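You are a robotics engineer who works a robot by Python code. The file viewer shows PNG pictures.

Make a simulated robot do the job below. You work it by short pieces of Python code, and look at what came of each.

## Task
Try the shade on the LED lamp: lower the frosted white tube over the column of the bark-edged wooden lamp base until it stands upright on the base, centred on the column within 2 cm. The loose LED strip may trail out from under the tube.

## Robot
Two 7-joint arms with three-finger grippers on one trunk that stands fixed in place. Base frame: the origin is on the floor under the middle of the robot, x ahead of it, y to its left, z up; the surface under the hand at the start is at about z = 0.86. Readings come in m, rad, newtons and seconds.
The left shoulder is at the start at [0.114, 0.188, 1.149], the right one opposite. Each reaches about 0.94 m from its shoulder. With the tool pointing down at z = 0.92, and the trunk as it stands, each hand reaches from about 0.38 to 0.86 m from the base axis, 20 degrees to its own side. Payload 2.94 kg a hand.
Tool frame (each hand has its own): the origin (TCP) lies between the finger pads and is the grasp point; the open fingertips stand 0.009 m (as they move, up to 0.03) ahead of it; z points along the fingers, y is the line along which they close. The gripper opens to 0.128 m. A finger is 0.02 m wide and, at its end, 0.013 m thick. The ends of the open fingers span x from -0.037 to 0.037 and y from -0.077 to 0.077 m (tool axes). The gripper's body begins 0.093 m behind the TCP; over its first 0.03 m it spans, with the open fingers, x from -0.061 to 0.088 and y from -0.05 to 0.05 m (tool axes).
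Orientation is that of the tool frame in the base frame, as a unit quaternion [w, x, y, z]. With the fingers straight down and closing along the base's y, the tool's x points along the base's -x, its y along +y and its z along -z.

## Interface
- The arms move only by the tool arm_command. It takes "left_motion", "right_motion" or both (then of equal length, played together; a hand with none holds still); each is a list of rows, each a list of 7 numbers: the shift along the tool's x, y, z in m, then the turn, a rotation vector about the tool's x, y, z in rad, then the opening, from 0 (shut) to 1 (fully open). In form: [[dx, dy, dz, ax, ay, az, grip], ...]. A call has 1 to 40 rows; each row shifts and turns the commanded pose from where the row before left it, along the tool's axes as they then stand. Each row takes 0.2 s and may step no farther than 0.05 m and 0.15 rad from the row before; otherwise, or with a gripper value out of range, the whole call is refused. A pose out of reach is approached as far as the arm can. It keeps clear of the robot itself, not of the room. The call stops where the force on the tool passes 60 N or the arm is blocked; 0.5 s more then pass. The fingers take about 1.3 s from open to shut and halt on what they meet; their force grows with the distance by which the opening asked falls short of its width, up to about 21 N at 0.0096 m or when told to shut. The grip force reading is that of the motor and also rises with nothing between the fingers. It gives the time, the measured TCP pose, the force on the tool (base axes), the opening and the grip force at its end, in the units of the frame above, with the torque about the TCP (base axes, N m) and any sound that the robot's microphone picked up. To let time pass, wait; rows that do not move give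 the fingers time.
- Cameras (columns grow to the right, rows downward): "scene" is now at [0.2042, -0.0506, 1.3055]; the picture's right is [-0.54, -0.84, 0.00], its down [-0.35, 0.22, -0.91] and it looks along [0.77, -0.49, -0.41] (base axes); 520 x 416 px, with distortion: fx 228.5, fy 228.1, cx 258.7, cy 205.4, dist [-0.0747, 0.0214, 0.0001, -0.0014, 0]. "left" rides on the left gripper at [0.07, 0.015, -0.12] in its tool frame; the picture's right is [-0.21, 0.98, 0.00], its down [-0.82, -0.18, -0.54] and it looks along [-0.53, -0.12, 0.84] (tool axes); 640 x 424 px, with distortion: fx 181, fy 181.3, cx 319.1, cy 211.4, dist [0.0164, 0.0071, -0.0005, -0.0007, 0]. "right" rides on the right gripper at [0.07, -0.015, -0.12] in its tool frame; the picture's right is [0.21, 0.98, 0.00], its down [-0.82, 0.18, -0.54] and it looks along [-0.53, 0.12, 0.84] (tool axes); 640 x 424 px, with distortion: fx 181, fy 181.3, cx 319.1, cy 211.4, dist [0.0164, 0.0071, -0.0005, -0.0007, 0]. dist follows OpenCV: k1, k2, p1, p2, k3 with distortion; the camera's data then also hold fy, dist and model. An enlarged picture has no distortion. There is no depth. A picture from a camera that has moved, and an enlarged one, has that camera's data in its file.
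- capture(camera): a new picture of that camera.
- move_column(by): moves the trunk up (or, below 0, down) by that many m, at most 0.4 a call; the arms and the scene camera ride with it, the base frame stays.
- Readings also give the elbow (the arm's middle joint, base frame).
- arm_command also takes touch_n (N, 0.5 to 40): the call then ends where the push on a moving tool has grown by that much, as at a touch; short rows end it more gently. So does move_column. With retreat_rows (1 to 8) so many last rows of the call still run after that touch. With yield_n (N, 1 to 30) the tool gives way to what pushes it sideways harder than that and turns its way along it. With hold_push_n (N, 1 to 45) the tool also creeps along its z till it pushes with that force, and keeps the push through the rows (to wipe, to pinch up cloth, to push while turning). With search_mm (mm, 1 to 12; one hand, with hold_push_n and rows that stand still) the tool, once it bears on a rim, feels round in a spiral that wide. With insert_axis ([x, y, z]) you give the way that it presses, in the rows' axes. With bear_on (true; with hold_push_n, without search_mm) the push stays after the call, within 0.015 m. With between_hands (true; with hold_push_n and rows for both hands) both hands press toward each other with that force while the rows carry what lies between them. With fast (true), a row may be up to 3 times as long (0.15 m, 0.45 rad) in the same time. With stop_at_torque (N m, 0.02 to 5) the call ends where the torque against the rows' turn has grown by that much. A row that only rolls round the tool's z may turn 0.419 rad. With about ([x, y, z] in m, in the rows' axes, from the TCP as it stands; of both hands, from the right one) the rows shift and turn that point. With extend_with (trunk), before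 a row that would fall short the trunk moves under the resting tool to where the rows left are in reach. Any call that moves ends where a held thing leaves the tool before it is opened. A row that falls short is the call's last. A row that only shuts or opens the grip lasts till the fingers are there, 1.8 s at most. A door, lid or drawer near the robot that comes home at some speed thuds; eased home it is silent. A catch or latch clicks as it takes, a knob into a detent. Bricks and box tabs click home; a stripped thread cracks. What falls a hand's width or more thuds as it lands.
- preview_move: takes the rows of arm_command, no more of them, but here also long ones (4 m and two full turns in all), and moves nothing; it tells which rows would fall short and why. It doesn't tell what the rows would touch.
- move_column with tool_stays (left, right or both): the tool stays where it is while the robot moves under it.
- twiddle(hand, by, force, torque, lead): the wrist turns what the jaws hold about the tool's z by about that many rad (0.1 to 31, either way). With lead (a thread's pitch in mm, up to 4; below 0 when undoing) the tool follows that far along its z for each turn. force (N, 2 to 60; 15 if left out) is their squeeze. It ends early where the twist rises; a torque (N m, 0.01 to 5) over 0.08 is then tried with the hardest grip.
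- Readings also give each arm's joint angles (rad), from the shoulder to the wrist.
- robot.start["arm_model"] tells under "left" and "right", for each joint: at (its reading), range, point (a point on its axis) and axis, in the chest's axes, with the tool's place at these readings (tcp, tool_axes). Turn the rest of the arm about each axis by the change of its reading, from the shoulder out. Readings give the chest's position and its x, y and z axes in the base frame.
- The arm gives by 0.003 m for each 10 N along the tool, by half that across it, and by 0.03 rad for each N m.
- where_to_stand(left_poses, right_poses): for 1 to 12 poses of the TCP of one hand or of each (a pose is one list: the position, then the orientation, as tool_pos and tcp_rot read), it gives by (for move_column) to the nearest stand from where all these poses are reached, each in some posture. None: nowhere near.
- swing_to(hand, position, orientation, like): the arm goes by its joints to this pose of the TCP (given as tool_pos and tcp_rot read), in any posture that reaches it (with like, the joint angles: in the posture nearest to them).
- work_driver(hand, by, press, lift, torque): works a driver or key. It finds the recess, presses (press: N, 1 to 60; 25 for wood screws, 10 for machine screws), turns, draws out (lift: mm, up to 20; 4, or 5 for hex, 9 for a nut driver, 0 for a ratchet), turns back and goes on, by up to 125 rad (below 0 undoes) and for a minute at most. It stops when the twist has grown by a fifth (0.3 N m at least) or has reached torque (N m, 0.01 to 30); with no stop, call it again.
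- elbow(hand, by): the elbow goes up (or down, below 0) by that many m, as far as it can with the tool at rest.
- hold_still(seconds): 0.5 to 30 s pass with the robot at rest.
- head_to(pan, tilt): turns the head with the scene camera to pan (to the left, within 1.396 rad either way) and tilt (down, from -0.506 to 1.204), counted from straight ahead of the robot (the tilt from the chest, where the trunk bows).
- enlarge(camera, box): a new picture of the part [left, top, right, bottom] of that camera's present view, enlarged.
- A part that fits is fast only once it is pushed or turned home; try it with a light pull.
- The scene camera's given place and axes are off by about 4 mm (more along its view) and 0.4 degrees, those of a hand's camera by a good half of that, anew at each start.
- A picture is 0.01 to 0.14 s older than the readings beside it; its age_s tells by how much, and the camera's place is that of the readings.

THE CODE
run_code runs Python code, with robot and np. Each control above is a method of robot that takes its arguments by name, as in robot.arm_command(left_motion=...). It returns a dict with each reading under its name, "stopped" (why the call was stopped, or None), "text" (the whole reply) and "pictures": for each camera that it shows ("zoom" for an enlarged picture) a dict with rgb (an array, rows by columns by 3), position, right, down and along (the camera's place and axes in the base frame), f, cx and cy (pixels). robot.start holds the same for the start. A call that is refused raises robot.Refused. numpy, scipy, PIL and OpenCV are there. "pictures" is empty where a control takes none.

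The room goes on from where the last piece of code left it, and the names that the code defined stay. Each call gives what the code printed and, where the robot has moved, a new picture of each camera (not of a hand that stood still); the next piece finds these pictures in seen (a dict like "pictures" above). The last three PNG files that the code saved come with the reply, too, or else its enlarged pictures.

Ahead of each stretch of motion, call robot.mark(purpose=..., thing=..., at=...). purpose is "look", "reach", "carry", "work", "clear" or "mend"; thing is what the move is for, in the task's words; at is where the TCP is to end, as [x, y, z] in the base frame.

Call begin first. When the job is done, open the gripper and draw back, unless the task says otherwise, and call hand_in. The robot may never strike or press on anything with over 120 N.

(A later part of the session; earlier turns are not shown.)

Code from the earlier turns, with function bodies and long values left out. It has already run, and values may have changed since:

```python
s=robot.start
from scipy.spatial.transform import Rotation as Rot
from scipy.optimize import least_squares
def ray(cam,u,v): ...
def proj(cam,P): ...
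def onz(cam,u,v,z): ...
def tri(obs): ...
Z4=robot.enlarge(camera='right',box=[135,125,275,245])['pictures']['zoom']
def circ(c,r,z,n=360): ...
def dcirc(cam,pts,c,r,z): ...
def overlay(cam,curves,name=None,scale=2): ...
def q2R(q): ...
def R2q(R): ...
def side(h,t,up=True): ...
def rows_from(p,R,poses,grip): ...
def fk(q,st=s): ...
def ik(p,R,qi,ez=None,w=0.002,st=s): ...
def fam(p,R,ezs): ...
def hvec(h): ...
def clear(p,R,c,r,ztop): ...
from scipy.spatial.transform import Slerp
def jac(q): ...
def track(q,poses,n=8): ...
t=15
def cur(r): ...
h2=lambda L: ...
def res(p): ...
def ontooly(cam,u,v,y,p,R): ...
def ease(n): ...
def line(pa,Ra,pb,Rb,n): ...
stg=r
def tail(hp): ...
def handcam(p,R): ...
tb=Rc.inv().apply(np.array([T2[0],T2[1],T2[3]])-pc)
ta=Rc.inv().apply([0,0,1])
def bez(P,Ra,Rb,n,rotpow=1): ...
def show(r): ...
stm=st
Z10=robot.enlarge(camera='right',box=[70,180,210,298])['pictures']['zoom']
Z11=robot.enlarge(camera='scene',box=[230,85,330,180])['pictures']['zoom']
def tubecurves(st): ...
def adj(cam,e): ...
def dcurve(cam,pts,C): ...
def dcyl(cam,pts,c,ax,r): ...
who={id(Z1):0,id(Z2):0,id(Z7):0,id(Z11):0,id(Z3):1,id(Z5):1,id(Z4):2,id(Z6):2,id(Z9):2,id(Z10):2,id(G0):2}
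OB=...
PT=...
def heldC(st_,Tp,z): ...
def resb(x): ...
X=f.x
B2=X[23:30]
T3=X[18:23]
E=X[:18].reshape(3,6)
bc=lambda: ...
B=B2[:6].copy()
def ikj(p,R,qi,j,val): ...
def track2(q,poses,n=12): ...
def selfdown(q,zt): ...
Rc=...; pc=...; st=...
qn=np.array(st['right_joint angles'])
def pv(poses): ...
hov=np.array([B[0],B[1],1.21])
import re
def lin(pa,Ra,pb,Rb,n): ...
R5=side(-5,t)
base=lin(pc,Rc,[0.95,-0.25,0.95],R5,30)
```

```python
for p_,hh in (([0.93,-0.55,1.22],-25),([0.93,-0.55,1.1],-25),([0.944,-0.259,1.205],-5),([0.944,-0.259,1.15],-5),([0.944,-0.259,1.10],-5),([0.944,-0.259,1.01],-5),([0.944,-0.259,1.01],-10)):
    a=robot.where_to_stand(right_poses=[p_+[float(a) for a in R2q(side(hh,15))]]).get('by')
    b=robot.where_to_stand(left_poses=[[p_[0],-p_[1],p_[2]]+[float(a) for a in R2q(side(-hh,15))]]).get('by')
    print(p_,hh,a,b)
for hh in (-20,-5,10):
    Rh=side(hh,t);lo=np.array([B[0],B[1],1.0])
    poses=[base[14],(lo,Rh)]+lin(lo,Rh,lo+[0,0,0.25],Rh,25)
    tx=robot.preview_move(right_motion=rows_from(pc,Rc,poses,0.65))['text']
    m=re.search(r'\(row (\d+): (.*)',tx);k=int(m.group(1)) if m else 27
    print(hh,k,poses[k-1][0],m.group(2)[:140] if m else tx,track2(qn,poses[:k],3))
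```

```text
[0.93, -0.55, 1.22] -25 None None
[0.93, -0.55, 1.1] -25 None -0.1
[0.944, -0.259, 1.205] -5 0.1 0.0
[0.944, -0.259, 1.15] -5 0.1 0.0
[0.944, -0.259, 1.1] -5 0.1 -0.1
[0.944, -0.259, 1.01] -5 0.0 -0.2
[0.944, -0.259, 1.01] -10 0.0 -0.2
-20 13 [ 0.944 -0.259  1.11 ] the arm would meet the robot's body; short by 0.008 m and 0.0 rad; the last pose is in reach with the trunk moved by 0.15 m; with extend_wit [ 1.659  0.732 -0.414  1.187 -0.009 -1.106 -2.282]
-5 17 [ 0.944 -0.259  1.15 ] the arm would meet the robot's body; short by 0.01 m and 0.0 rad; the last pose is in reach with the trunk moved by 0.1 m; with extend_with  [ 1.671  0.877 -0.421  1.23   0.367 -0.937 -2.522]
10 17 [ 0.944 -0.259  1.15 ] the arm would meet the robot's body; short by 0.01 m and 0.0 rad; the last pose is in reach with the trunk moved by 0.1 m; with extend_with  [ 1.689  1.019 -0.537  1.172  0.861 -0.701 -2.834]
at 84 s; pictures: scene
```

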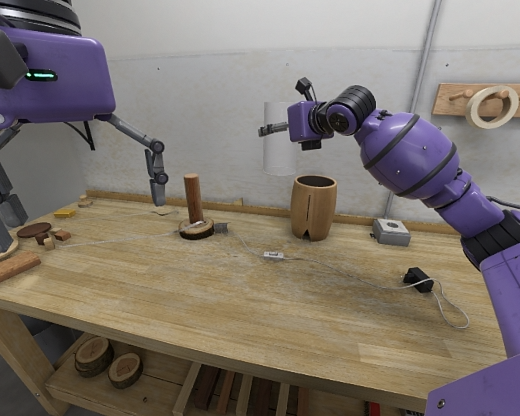

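```python
robot.mark(purpose='look',thing='column of the bark-edged wooden lamp base',at=[float(a) for a in pc])
r=robot.head_to(pan=-0.27,tilt=0.33);print(r['text']);st=r;pc,Rc=cur(st)
for hp in (-5,0,5):
    print(hp,pv(line(pc,Rc,hov,side(hp,t),12)+tail(hp)[1:]))
```

```text
clock: 85.2
left_tool_pos: [0.4881, -0.0184, 1.1968]
left_tcp_rot: [-0.001, 0.0, 1.0, 0.0]
left_ft_force: [0.8, 0.0, 0.1]
left_moment: [-0.02, 0.04, 0.01]
left_width: 0.1282
left_finger_force: 0.1
left_joint angles: [2.386, 0.859, -0.958, 1.684, -1.15, 2.011, -1.625]
left_elbow: [0.4447, 0.2785, 1.2815]
right_tool_pos: [0.7189, -0.4541, 1.2287]
right_tcp_rot: [0.027, 0.792, -0.037, 0.609]
right_ft_force: [-0.1, -0.2, -2.7]
right_moment: [0.01, 0.02, 0.01]
right_width: 0.0946
right_finger_force: 21.3
right_joint angles: [0.915, 1.497, 0.258, 1.799, 0.925, -1.009, -2.571]
right_elbow: [0.2271, -0.5378, 1.1047]
trunk travel left (down, up): [-0.343, 0.204]
chest position: [0.0668, -0.0003, 1.1362]
chest axes: [[0.8444, 0.0, -0.5357], [0.0, 1.0, 0.0001], [0.5357, -0.0001, 0.8444]]
head pan, tilt: [-0.271, 0.332]
-5 right hand would fall short: row 9, 10, 11, 12, 13, 14 (row 9: joint 2 at its end (1 is at the shoulder); short by 0.008 m and 0.0 rad; another posture of the arm reaches
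0 right hand would fall short: row 10, 11, 12, 13, 14 (row 10: joint 2 at its end (1 is at the shoulder); short by 0.026 m and 0.017 rad; another posture of the arm reaches
5 right hand would fall short: row 10, 11, 12, 13, 14 (row 10: joint 2 at its end (1 is at the shoulder); short by 0.02 m and 0.017 rad; another posture of the arm reaches
at 85 s; pictures: scene
```

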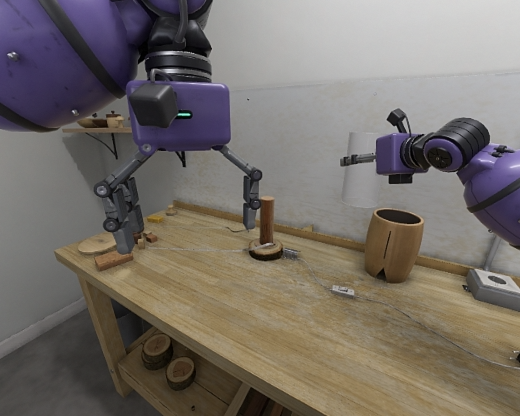

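```python
base=lin(pc,Rc,[0.95,-0.25,0.95],R5,30)
def pv(poses):return robot.preview_move(right_motion=rows_from(pc,Rc,poses,0.65))['text'][:210]
for k in (15,9,6,4):
    print(k,base[k-1][0],pv(base[:k]+[(hov,R5)]))
for hh in (-5,):
    Rh=side(hh,t);lo=np.array([B[0],B[1],1.0])
    poses=[base[14],(lo,Rh)]+lin(lo,Rh,lo+[0,0,0.25],Rh,25)
    tx=robot.preview_move(right_motion=rows_from(pc,Rc,poses,0.65))['text']
    m=re.search(r'\(row (\d+): (.*)',tx);k=int(m.group(1)) if m else 27
    print(hh,k,poses[k-1][0],m.group(2)[:140] if m else tx,track2(qn,poses[:k],3))
for hh in (-10,-5,0,5):
    print(hh,[robot.where_to_stand(right_poses=[[0.944,-0.259,z]+[float(a) for a in R2q(side(hh,15))] for z in zs]).get('by') for zs in ([1.01],[1.205],[1.01,1.205],[1.1,1.205])])
```

```text
15 [ 0.834 -0.352  1.089] right hand would fall short: row 16 (row 16: the arm would meet the robot's body; short by 0.059 m and 0.0 rad; the last pose is in reach with the trunk moved by 0.1 m; with extend_with the robot looks for a pl
9 [ 0.788 -0.393  1.145] right hand would fall short: row 10 (row 10: the arm would meet the robot's body; short by 0.054 m and 0.0 rad; the last pose is in reach with the trunk moved by 0.1 m; with extend_with the robot looks for a pl
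6 [ 0.765 -0.413  1.173] right hand would fall short: row 7 (row 7: the arm would meet the robot's body; short by 0.072 m and 0.0 rad; the last pose is in reach with the trunk moved by 0.1 m; with extend_with the robot looks for a plac
4 [ 0.75  -0.427  1.192] right hand would fall short: row 5 (row 5: joint 2 at its end (1 is at the shoulder); short by 0.051 m and 0.0 rad; the last pose is in reach with the trunk moved by 0.1 m; with extend_with the robot looks for 
-5 17 [ 0.944 -0.259  1.15 ] the arm would meet the robot's body; short by 0.01 m and 0.0 rad; the last pose is in reach with the trunk moved by 0.1 m; with extend_with  [ 1.672  0.877 -0.422  1.231  0.368 -0.937 -2.521]
-10 [0.0, 0.1, 0.1, 0.1]
-5 [0.0, 0.1, 0.1, 0.1]
0 [0.0, 0.1, 0.1, 0.1]
5 [-0.1, 0.1, 0.1, 0.1]
at 90 s; pictures: scene
```

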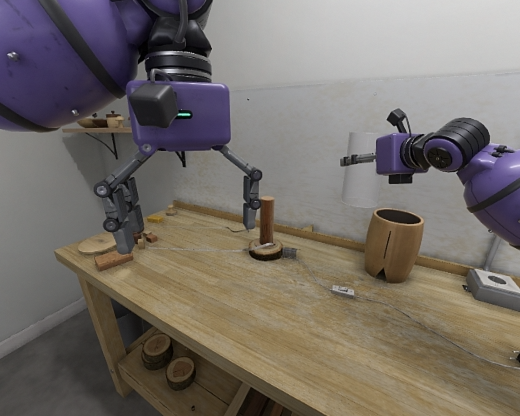

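```python
robot.mark(purpose='carry',thing='frosted white tube',at=[float(B[0]),float(B[1]),1.01])
r=robot.move_column(by=0.1,tool_stays='right');print(r['text']);st=r;pc,Rc=cur(st)
for hp in (-10,-5,0,5):
    print(hp,pv(line(pc,Rc,hov,side(hp,t),12)+tail(hp)[1:]))
```

```text
clock: 92.2
left_tool_pos: [0.4893, -0.0185, 1.2944]
left_tcp_rot: [-0.002, 0.0, 1.0, 0.001]
left_ft_force: [0.6, 0.5, 0.0]
left_moment: [-0.01, 0.01, -0.02]
left_width: 0.1282
left_finger_force: 0.0
left_joint angles: [2.244, 0.817, -0.948, 1.62, -1.189, 2.014, -1.689]
left_elbow: [0.4254, 0.2742, 1.3791]
right_tool_pos: [0.7207, -0.4542, 1.2259]
right_tcp_rot: [0.026, 0.792, -0.036, 0.608]
right_ft_force: [0.0, 0.0, -2.1]
right_moment: [0.01, 0.02, 0.0]
right_width: 0.0946
right_finger_force: 20.7
right_joint angles: [0.724, 1.299, 0.168, 1.822, 0.73, -0.894, -2.55]
right_elbow: [0.2042, -0.5285, 1.1384]
trunk travel left (down, up): [-0.443, 0.104]
chest position: [0.0459, -0.0006, 1.2362]
chest axes: [[0.9064, 0.0001, -0.4225], [0.0, 1.0, 0.0002], [0.4225, -0.0002, 0.9064]]
head pan, tilt: [-0.271, 0.332]
-10 every row is in reach
-5 every row is in reach
0 every row is in reach
5 every row is in reach
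at 92 s; pictures: scene, left
```

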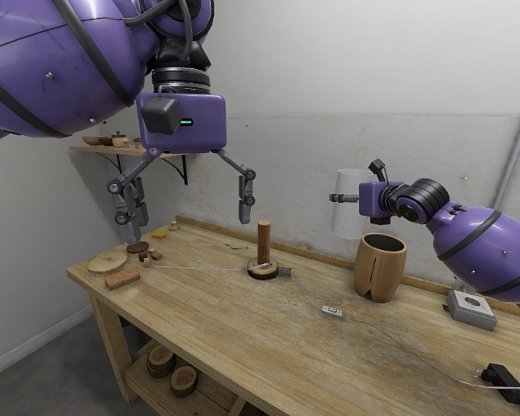

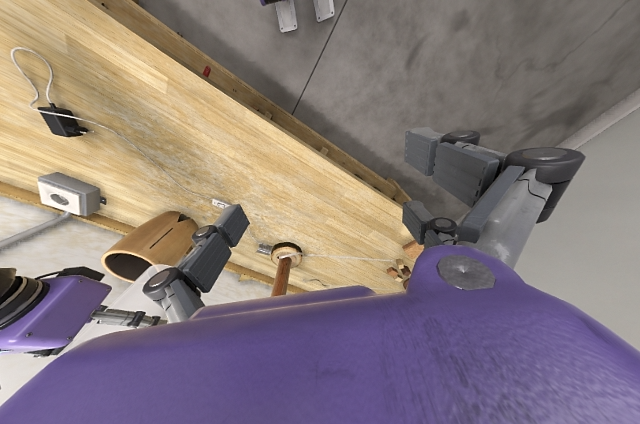

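```python
st2=st
Z12=robot.enlarge(camera='scene',box=[305,160,405,245])['pictures']['zoom']
Z13=robot.enlarge(camera='right',box=[190,50,500,305])['pictures']['zoom']
Z14=robot.enlarge(camera='scene',box=[225,212,305,288])['pictures']['zoom']
hc=lambda st_:[heldC(st_,T3,T3[3]),heldC(st_,T3,T3[4])]
overlay(adj(Z12,E[0]),hc(st2),'o0.png');overlay(adj(Z13,E[2]),hc(st2),'o1.png');_=overlay(adj(Z14,E[0]),bc(),'o2.png')
```

```text
at 96 s; pictures: o0.png, o1.png, o2.png
```

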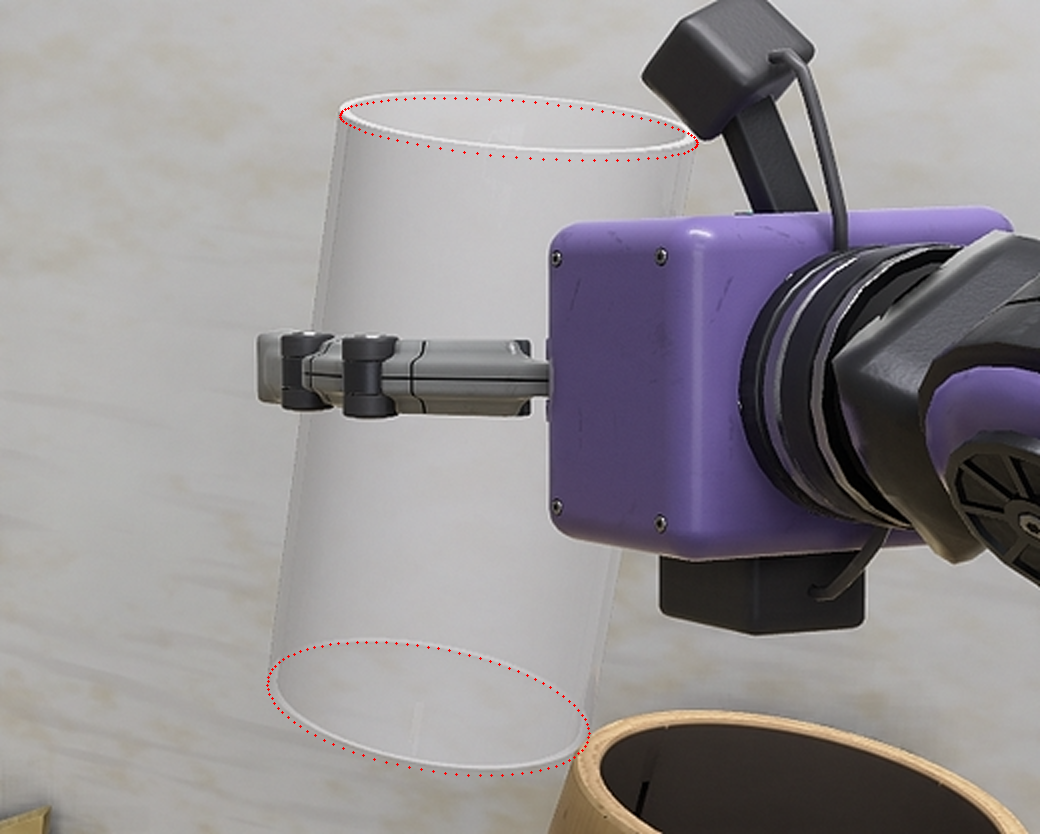

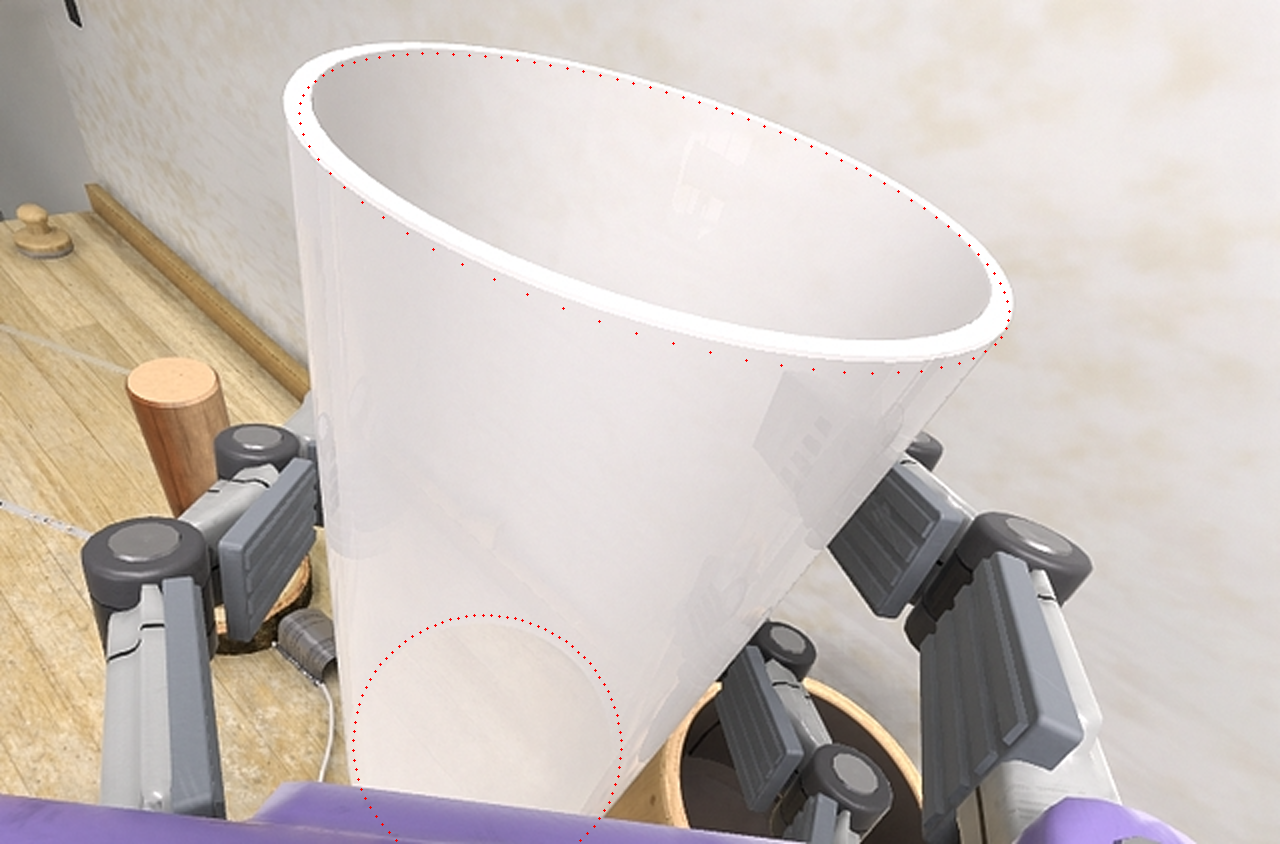

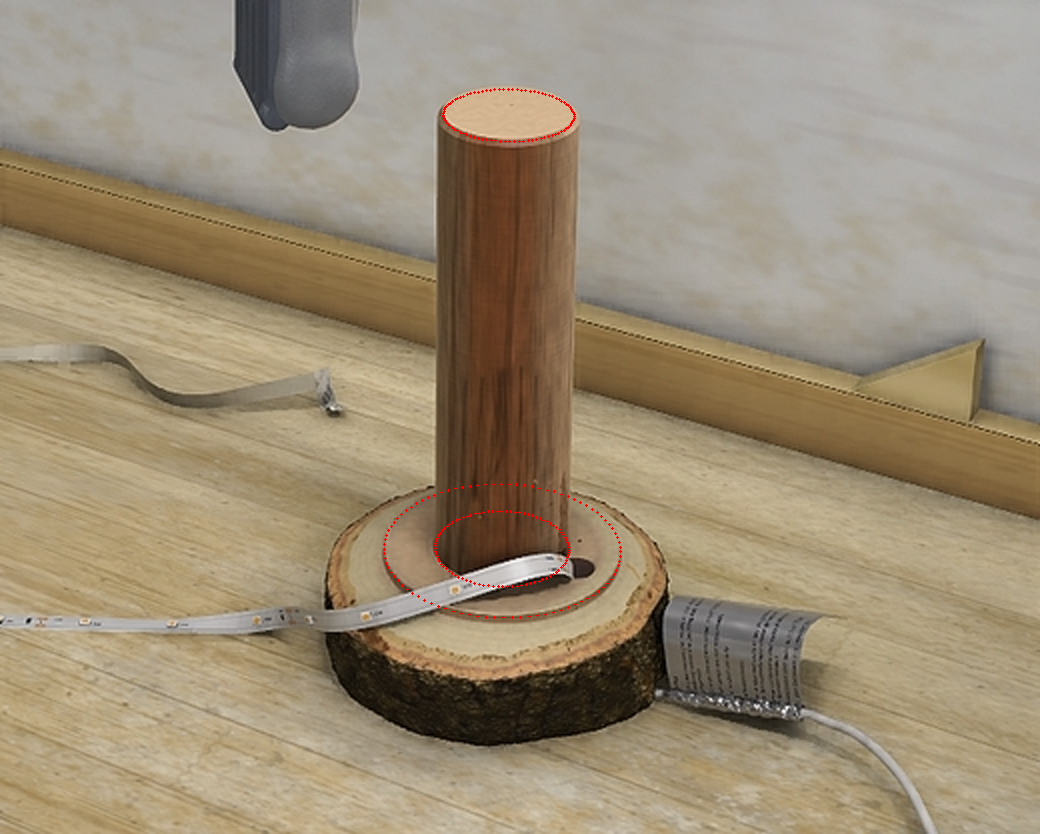

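```python
who.update({id(Z12):0,id(Z13):2,id(Z14):0})
OB['colt']+=[(Z13,h2([(129,384),(217,381),(173,358),(173,405)])),(Z14,h2([(443,115),(574,116),(510,87),(510,140)]))]
OB['cols']+=[(Z14,h2([(437,150),(435,350),(434,520),(578,150),(574,350),(571,520)])),(Z13,h2([(139,430),(166,500),(226,410)]))]
OB['disc']+=[(Z14,h2([(383,550),(400,582),(470,613),(520,615),(570,603),(608,579),(621,550),(600,511),(410,507)]))]
HELD=[(Z11,stm,'bot',h2([(380,733),(430,764),(520,776),(600,769),(660,740),(520,699)])),
 (Z12,st2,'top',h2([(340,110),(430,92),(520,95),(620,109),(698,138),(620,153),(520,151),(420,137)])),
 (Z12,st2,'bot',h2([(268,680),(310,645),(380,639),(480,654),(560,695),(590,732),(550,765),(480,772),(380,758),(300,722)])),
 (Z12,st2,'side',h2([(329,200),(316,300),(297,450),(279,600),(690,180),(612,590),(599,680)])),
 (Z13,st2,'top',h2([(284,100),(310,59),(400,42),(520,51),(650,80),(800,133),(930,200),(1013,300),(980,345),(870,361),(700,339),(550,294),(420,230),(320,160)])),
 (Z13,st2,'side',h2([(294,200),(304,300),(313,390),(331,580),(349,760),(950,395),(800,577),(700,694),(630,776)]))]
def tcirc(p,R,H,r,hgt,n=360):
    a=ta+H[3]*np.array([0,1,0])+H[4]*np.cross(ta,[0,1,0]);a/=np.linalg.norm(a)
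    u=np.cross(a,[0,1,0]);u/=np.linalg.norm(u);v=np.cross(a,u);th=np.linspace(0,2*np.pi,n,endpoint=False)[:,None]
    return p+R.apply(H[:3]+a*hgt+r*(np.cos(th)*u+np.sin(th)*v)),p+R.apply(H[:3]+a*hgt),R.apply(a)
def resb(x):
    E=x[:18].reshape(3,6);Tp=x[18:23];Bp=x[23:30];H=x[30:35];P=x[35:].reshape(-1,3);L=Tp[4]-Tp[3]
    C=lambda c:adj(c,E[who[id(c)]]);o=[]
    for c,p in OB['ttop']:o+=dcurve(C(c),p,circ(Tp[:2],Tp[2],Tp[4]))
    for c,p in OB['tbot']:o+=dcurve(C(c),p,circ(Tp[:2],Tp[2],Tp[3]))
    for c,p in OB['disc']:o+=dcurve(C(c),p,circ(Bp[:2],Bp[2],Bp[3]))
    for c,p in OB['colb']:o+=dcurve(C(c),p,circ(Bp[:2],Bp[4],Bp[3]))
    for c,p in OB['colt']:o+=dcurve(C(c),p,circ(Bp[:2],Bp[6],Bp[5]))
    for c,p in OB['cols']:o+=dcyl(C(c),p,[Bp[0],Bp[1],1.0],[0,0,1],Bp[4])
    for Pp,ob in zip(P,PT):
        for c,u,v in ob:o+=list(proj(C(c),Pp)[0]-[u,v])
    for c,st_,k,p in HELD:
        cc,c0,a=tcirc(*cur(st_),H,Tp[2],{'bot':0,'top':L,'side':L/2}[k])
        o+=list(0.7*np.array(dcyl(C(c),p,c0,a,Tp[2]) if k=='side' else dcurve(C(c),p,cc)))
    sig=np.array([[.003,.003,.005,.005,.005,.005],[.002,.002,.003,.003,.003,.003],[.002,.002,.003,.003,.003,.003]])
    return np.r_[np.array(o)/1.3,(E/sig).ravel()]
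def solve(x0):
    global X,B2,T3,E,H
    f=least_squares(resb,x0,x_scale=0.003,loss='soft_l1');X=f.x;sd=np.sqrt(np.diag(np.linalg.inv(f.jac.T@f.jac)))
    B2=X[23:30];T3=X[18:23];E=X[:18].reshape(3,6);H=X[30:35]
    print(E);print('tube',T3,sd[18:23]);print('base',B2,sd[23:30]);print('held',H,sd[30:35]);print('rms',np.sqrt(np.mean(f.fun**2)),np.abs(f.fun).max())
np.set_printoptions(precision=4)
solve(np.r_[X[:30],tb,0,0,X[30:]])
print(tcirc(np.zeros(3),side(0,15),H,T3[2],0)[1:],tcirc(*cur(stg),H,T3[2],0)[1:])
```

```text
[[ 0.0008 -0.0002  0.0038 -0.0046  0.0014 -0.0054]
 [ 0.0006  0.0016 -0.0014 -0.0008 -0.0001  0.001 ]
 [ 0.0009  0.0005  0.0011  0.002  -0.0002  0.0063]]
tube [ 0.5254 -0.6214  0.0479  0.861   1.0463] [0.0009 0.0007 0.0002 0.0012 0.001 ]
base [ 0.9435 -0.2593  0.0438  0.9012  0.0249  1.0758  0.0228] [0.0014 0.0004 0.0002 0.0016 0.0002 0.0013 0.0002]
held [-0.1058 -0.0007  0.0238  0.0019  0.001 ] [0.0009 0.0006 0.0011 0.0029 0.0031]
rms 0.6820678093050174 4.168868261506613
(array([-0.0044,  0.0007, -0.1084]), array([ 0.0013, -0.0061,  1.    ])) (array([ 0.5261, -0.6196,  0.8624]), array([-0.0012, -0.0018,  1.    ]))
at 96 s; pictures: none, as the robot has not moved
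```

```python
def toolfor(c,zb,hh=0):
    R=side(hh,t);a=tcirc(np.zeros(3),R,H,T3[2],0)[2];R=Rot.from_rotvec(np.cross(a,[0,0,1]))*R
    return np.array([c[0],c[1],zb])-R.apply(H[:3]),R
ph,Rh=toolfor(B2,1.101);pf,_=toolfor(B2,0.899)
poses=line(pc,Rc,ph,Rh,12)
tx=pv(poses+line(ph,Rh,pf,Rh,14));print(tx)
if 'every row' in tx:
    robot.mark(purpose='carry',thing='frosted white tube',at=[float(a) for a in pf])
    r=robot.arm_command(right_motion=rows_from(pc,Rc,poses,0.65));show(r);st=r;st3=r;pc,Rc=cur(st)
    print(tcirc(pc,Rc,H,T3[2],0)[1:])
    Z15=robot.enlarge(camera='scene',box=[220,160,310,245])['pictures']['zoom']
    Z16=robot.enlarge(camera='right',box=[235,210,375,305])['pictures']['zoom']
    hc=lambda st_:[tcirc(*cur(st_),H,T3[2],z)[0] for z in (0,T3[4]-T3[3])]
    overlay(adj(Z15,E[0]),hc(st)+bc(),'o0.png');overlay(adj(Z16,E[2]),hc(st)+bc(),'o1.png')
```

```text
every row is in reach
{'stopped': None, 'clock': 101.7, 'right_tool_pos': [0.9484, -0.2596, 1.2125], 'right_tcp_rot': [0.003, 0.794, 0.002, 0.608], 'right_ft_force': [-0.2, 0.2, -2.6], 'right_moment': [0.01, -0.01, 0.0], 'right_width': 0.0946, 'right_finger_force': 21.1, 'right_joint angles': [1.525, 0.792, -0.393, 1.089, 0.456, -0.766, -2.683], 'right_elbow': [0.4138, -0.3406, 1.1539], "right joints allow a turn about the tool's z of": [2.793, -0.524]} []
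(array([ 0.9438, -0.2597,  1.1041]), array([0.0033, 0.0011, 1.    ]))
at 102 s; pictures: scene, right, o0.png, o1.png
```

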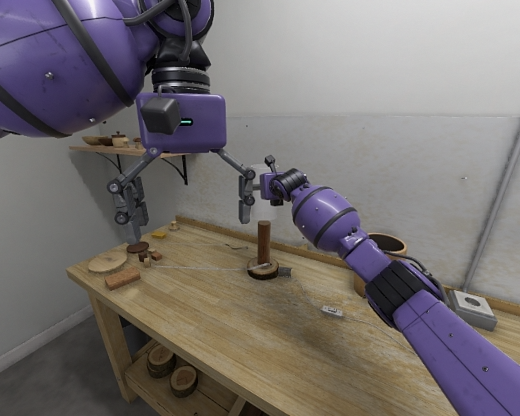

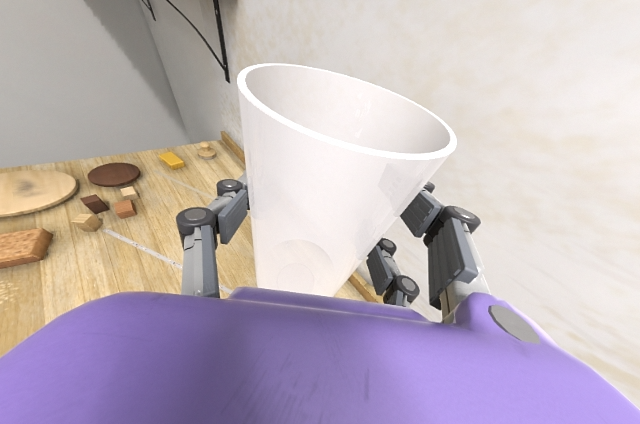

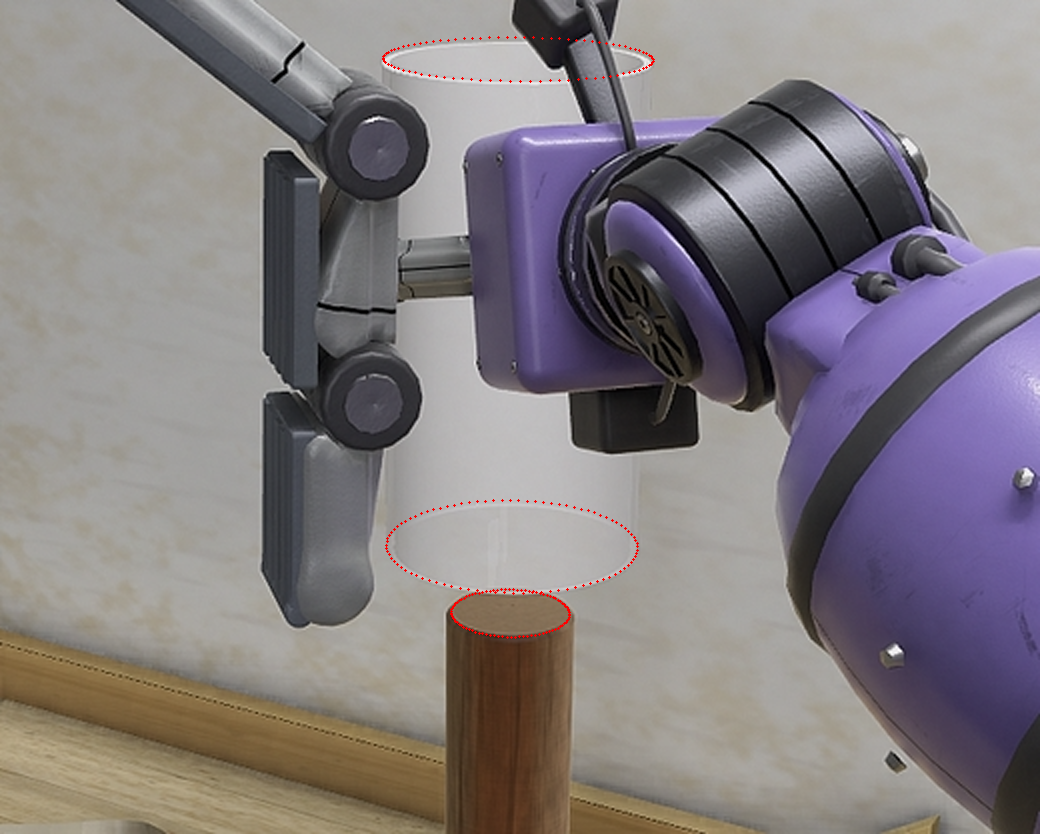

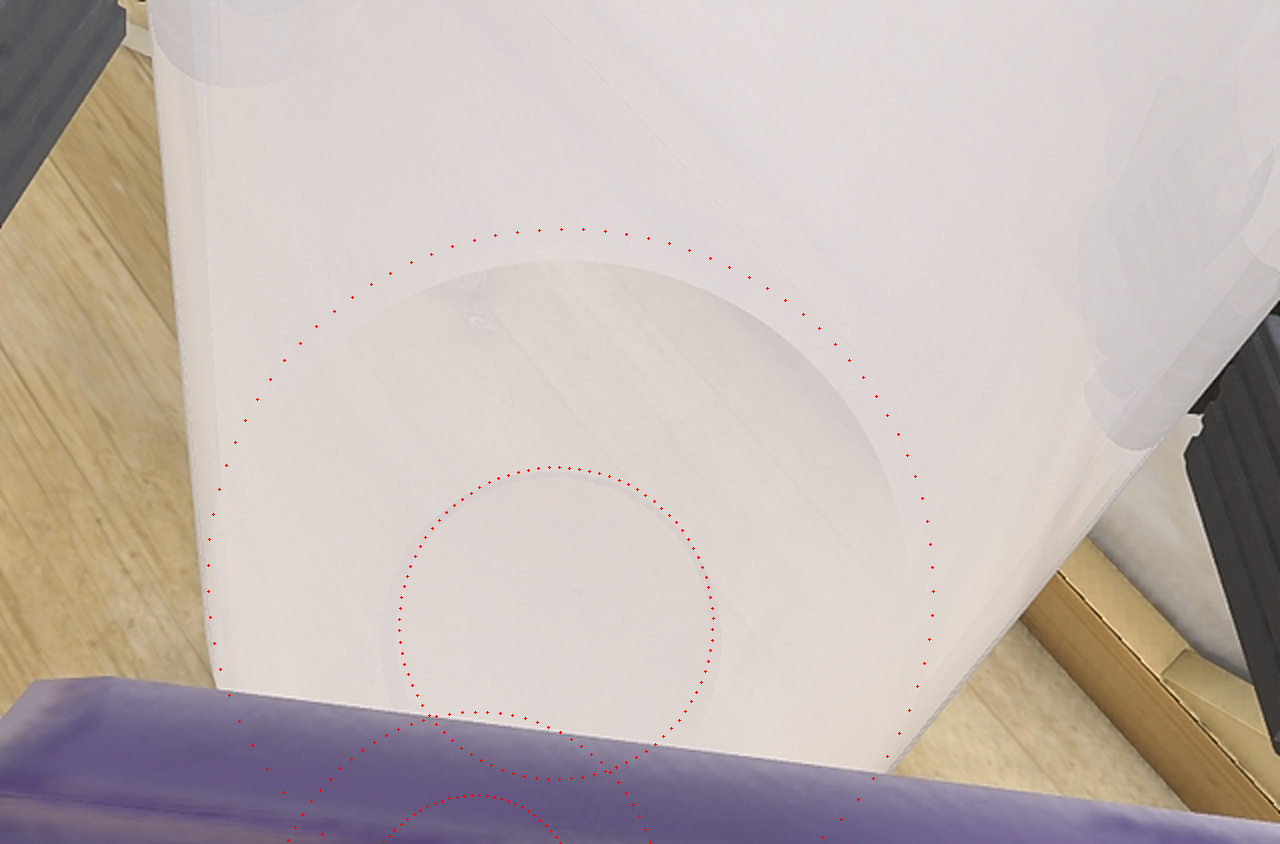

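```python
pn,Rn=toolfor(B2,0.922)
poses=line(pc,Rc,pn,Rn,14)
r=robot.arm_command(right_motion=rows_from(pc,Rc,poses,0.65));show(r);st=r;st4=r;pc,Rc=cur(st)
print(tcirc(pc,Rc,H,T3[2],0)[1:])
Z17=robot.enlarge(camera='scene',box=[230,238,298,288])['pictures']['zoom']
Z18=robot.enlarge(camera='right',box=[190,50,500,305])['pictures']['zoom']
Z19=robot.enlarge(camera='left',box=[245,232,330,292])['pictures']['zoom']
overlay(adj(Z17,E[0]),hc(st)+bc(),'o0.png');overlay(adj(Z18,E[2]),hc(st)+bc(),'o1.png');_=overlay(adj(Z19,E[1]),hc(st)+bc(),'o2.png')
```

```text
{'stopped': None, 'clock': 108.1, 'right_tool_pos': [0.9464, -0.259, 1.0304], 'right_tcp_rot': [0.004, 0.792, 0.003, 0.61], 'right_ft_force': [-1.3, -0.1, -1.7], 'right_moment': [-0.04, -0.01, -0.02], 'right_width': 0.0946, 'right_finger_force': 20.5, 'right_joint angles': [1.304, 0.665, -0.384, 0.99, 0.204, -0.478, -2.534], 'right_elbow': [0.3868, -0.3278, 1.0665], "right joints allow a turn about the tool's z of": [3.665, -1.396]} []
(array([ 0.9424, -0.2594,  0.922 ]), array([-0.0023,  0.0039,  1.    ]))
at 108 s; pictures: scene, right, o0.png, o1.png, o2.png
```

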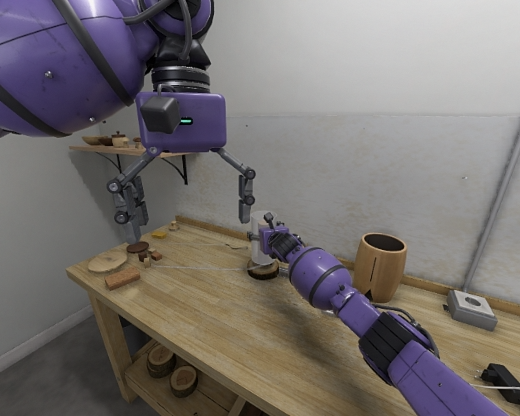

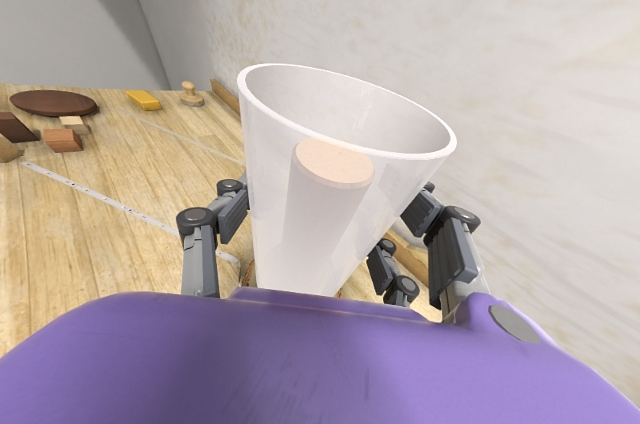

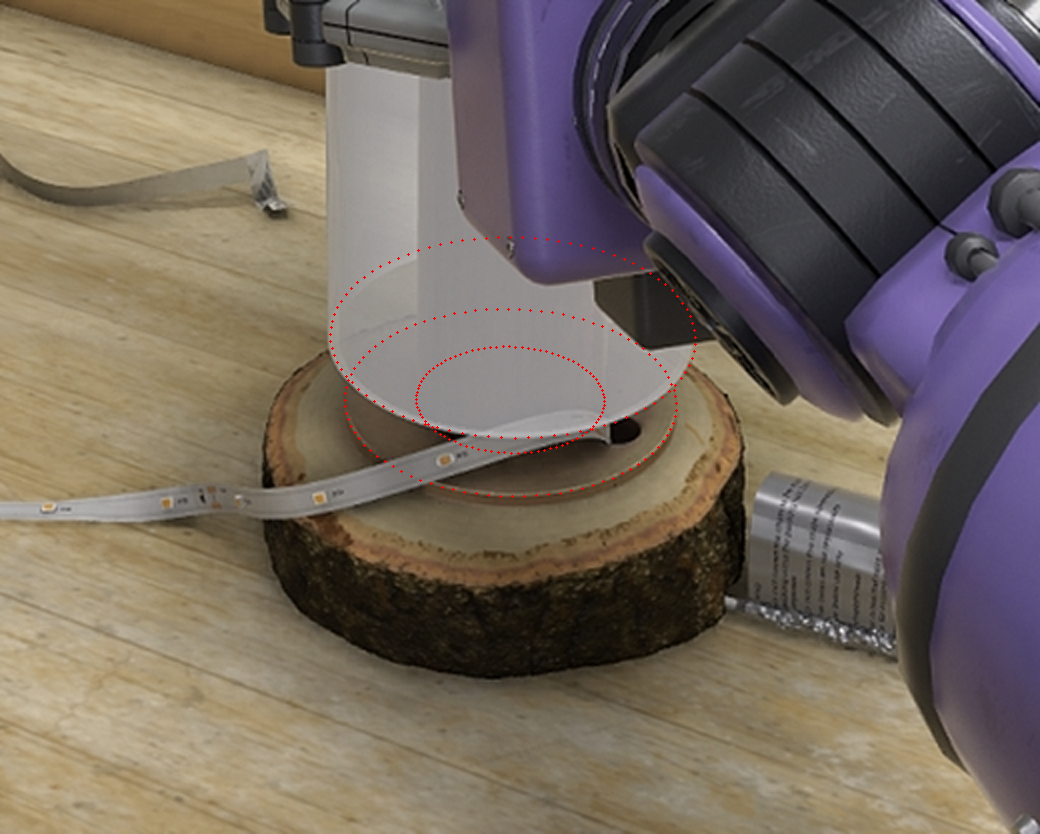

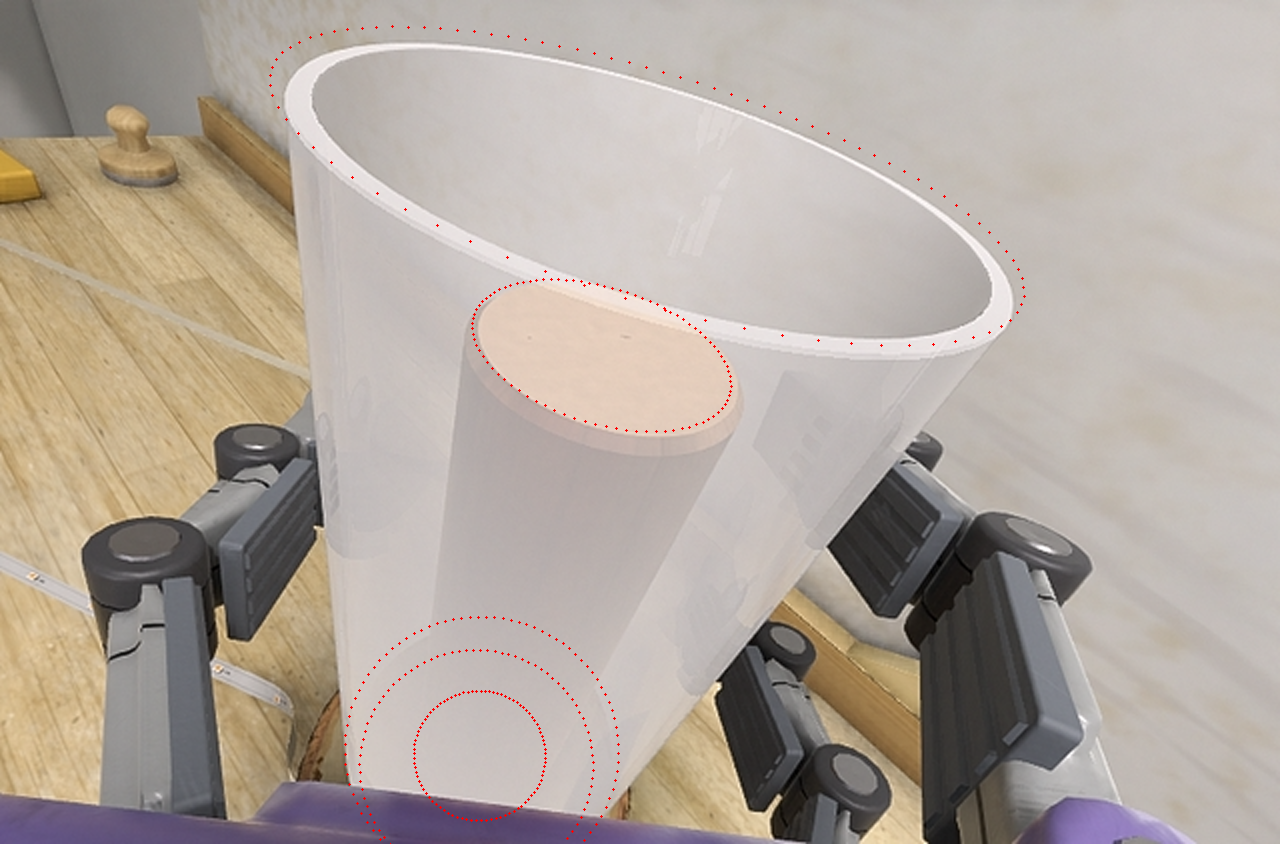

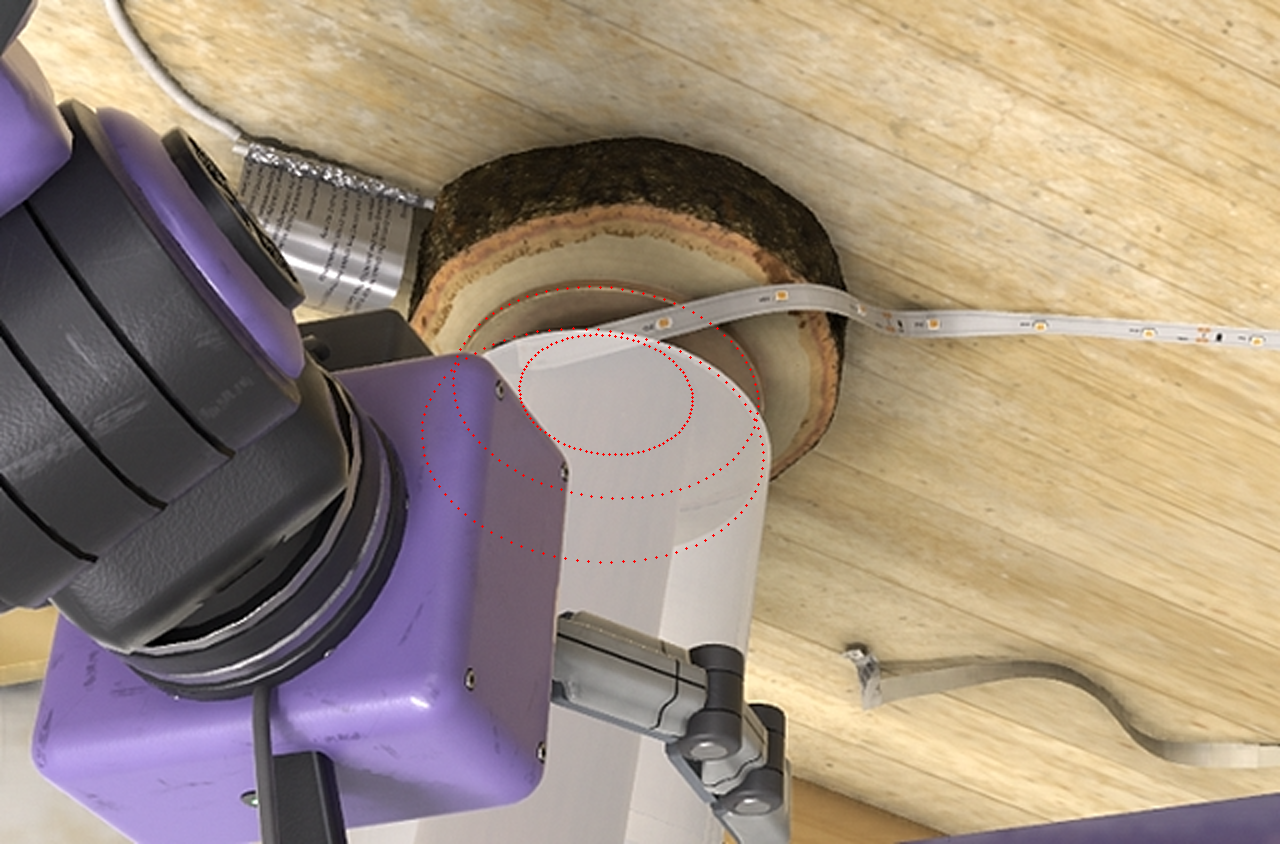

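```python
def camA(c):return np.stack([c['right'],c['down'],c['along']],1)
p0_,R0_=cur(stm);Acam=R0_.inv().as_matrix()@camA(Z10);print(Acam, R0_.inv().apply(Z10['position']-p0_))
def stfrom(c):
    R=Rot.from_matrix(camA(c)@Acam.T);p=np.array(c['position'])-R.apply([0.07,-0.015,-0.12]);return {'right_tool_pos':p,'right_tcp_rot':R2q(R)}
for c,s_ in((Z4,s),(Z10,stm),(Z13,st2),(Z16,st3),(Z18,st4)):
    a,b=cur(stfrom(c)),cur(s_);print(a[0]-b[0],(a[1]*b[1].inv()).as_rotvec())
s2=stfrom(Z13);s4=stfrom(Z18)
HELD=[(c,(s2 if s_ is st2 else s_),k,p) for c,s_,k,p in HELD]
who.update({id(Z17):0,id(Z18):2,id(Z19):1})
HELD+=[(Z18,s4,k,p) for c,s_,k,p in HELD if c is Z13]
HELD+=[(Z17,s4,'bot',h2([(329,340),(350,385),(400,416),(450,433),(520,439),(600,427),(660,396),(688,365)])),
       (Z17,s4,'side',h2([(326,100),(327,200),(328,300)])),
       (Z19,s4,'bot',h2([(490,350),(540,333),(590,329),(660,340),(720,368),(760,412),(771,455)])),
       (Z19,s4,'side',h2([(766,510),(758,575),(750,640)]))]
OB['colt']+=[(Z18,h2([(478,325),(495,292),(500,375),(560,416),(660,436),(715,422),(733,385)]))]
OB['cols']+=[(Z18,h2([(462,380),(449,490),(436,610),(725,457),(680,543),(630,638)]))]
OB['disc']+=[(Z17,h2([(346,410),(365,450),(450,490),(520,496),(590,485),(650,453),(677,405)])),(Z19,h2([(470,336),(520,301),(590,287),(650,294),(740,345),(762,398)]))]
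solve(X)
c0,a0=tcirc(*cur(s4),H,T3[2],0)[1:];print(c0,a0,'offset',c0[:2]-B2[:2])
overlay(adj(Z17,E[0]),hc(s4)+bc(),'o0.png');overlay(adj(Z18,E[2]),hc(s4)+bc(),'o1.png');_=overlay(adj(Z19,E[1]),hc(s4)+bc(),'o2.png')
```

```text
[[ 0.2153 -0.8219 -0.5272]
 [ 0.9766  0.1814  0.1159]
 [ 0.0004 -0.5398  0.8418]] [ 0.0695 -0.015  -0.1205]
[-0.      0.0003 -0.0001] [ 0.0026 -0.0013 -0.0018]
[-0.0005  0.0003 -0.0004] [0. 0. 0.]
[-0.0018  0.0008  0.003 ] [-0.0008  0.0015 -0.0002]
[-0.0018  0.0004  0.0007] [ 0.0015 -0.0008  0.0011]
[-0.0005 -0.0001  0.001 ] [ 0.0012 -0.0019 -0.0011]
[[-0.0004 -0.0005  0.0056 -0.0055  0.0031 -0.0055]
 [ 0.0004  0.0019  0.0011 -0.0011 -0.002   0.001 ]
 [ 0.0004  0.      0.0022  0.001  -0.0002  0.0046]]
tube [ 0.526  -0.6216  0.0478  0.8609  1.0457] [0.0007 0.0006 0.0002 0.0011 0.0009]
base [ 0.943  -0.2598  0.0437  0.9013  0.0248  1.0756  0.0227] [0.0011 0.0003 0.0002 0.0013 0.0002 0.0011 0.0002]
held [-0.1081 -0.0005  0.0273  0.002   0.0005] [0.0008 0.0004 0.0009 0.002  0.0023]
rms 0.669032580923733 3.7982912056812745
[ 0.9449 -0.2595  0.9199] [-0.0047  0.0026  1.    ] offset [0.0019 0.0002]
at 108 s; pictures: o0.png, o1.png, o2.png
```

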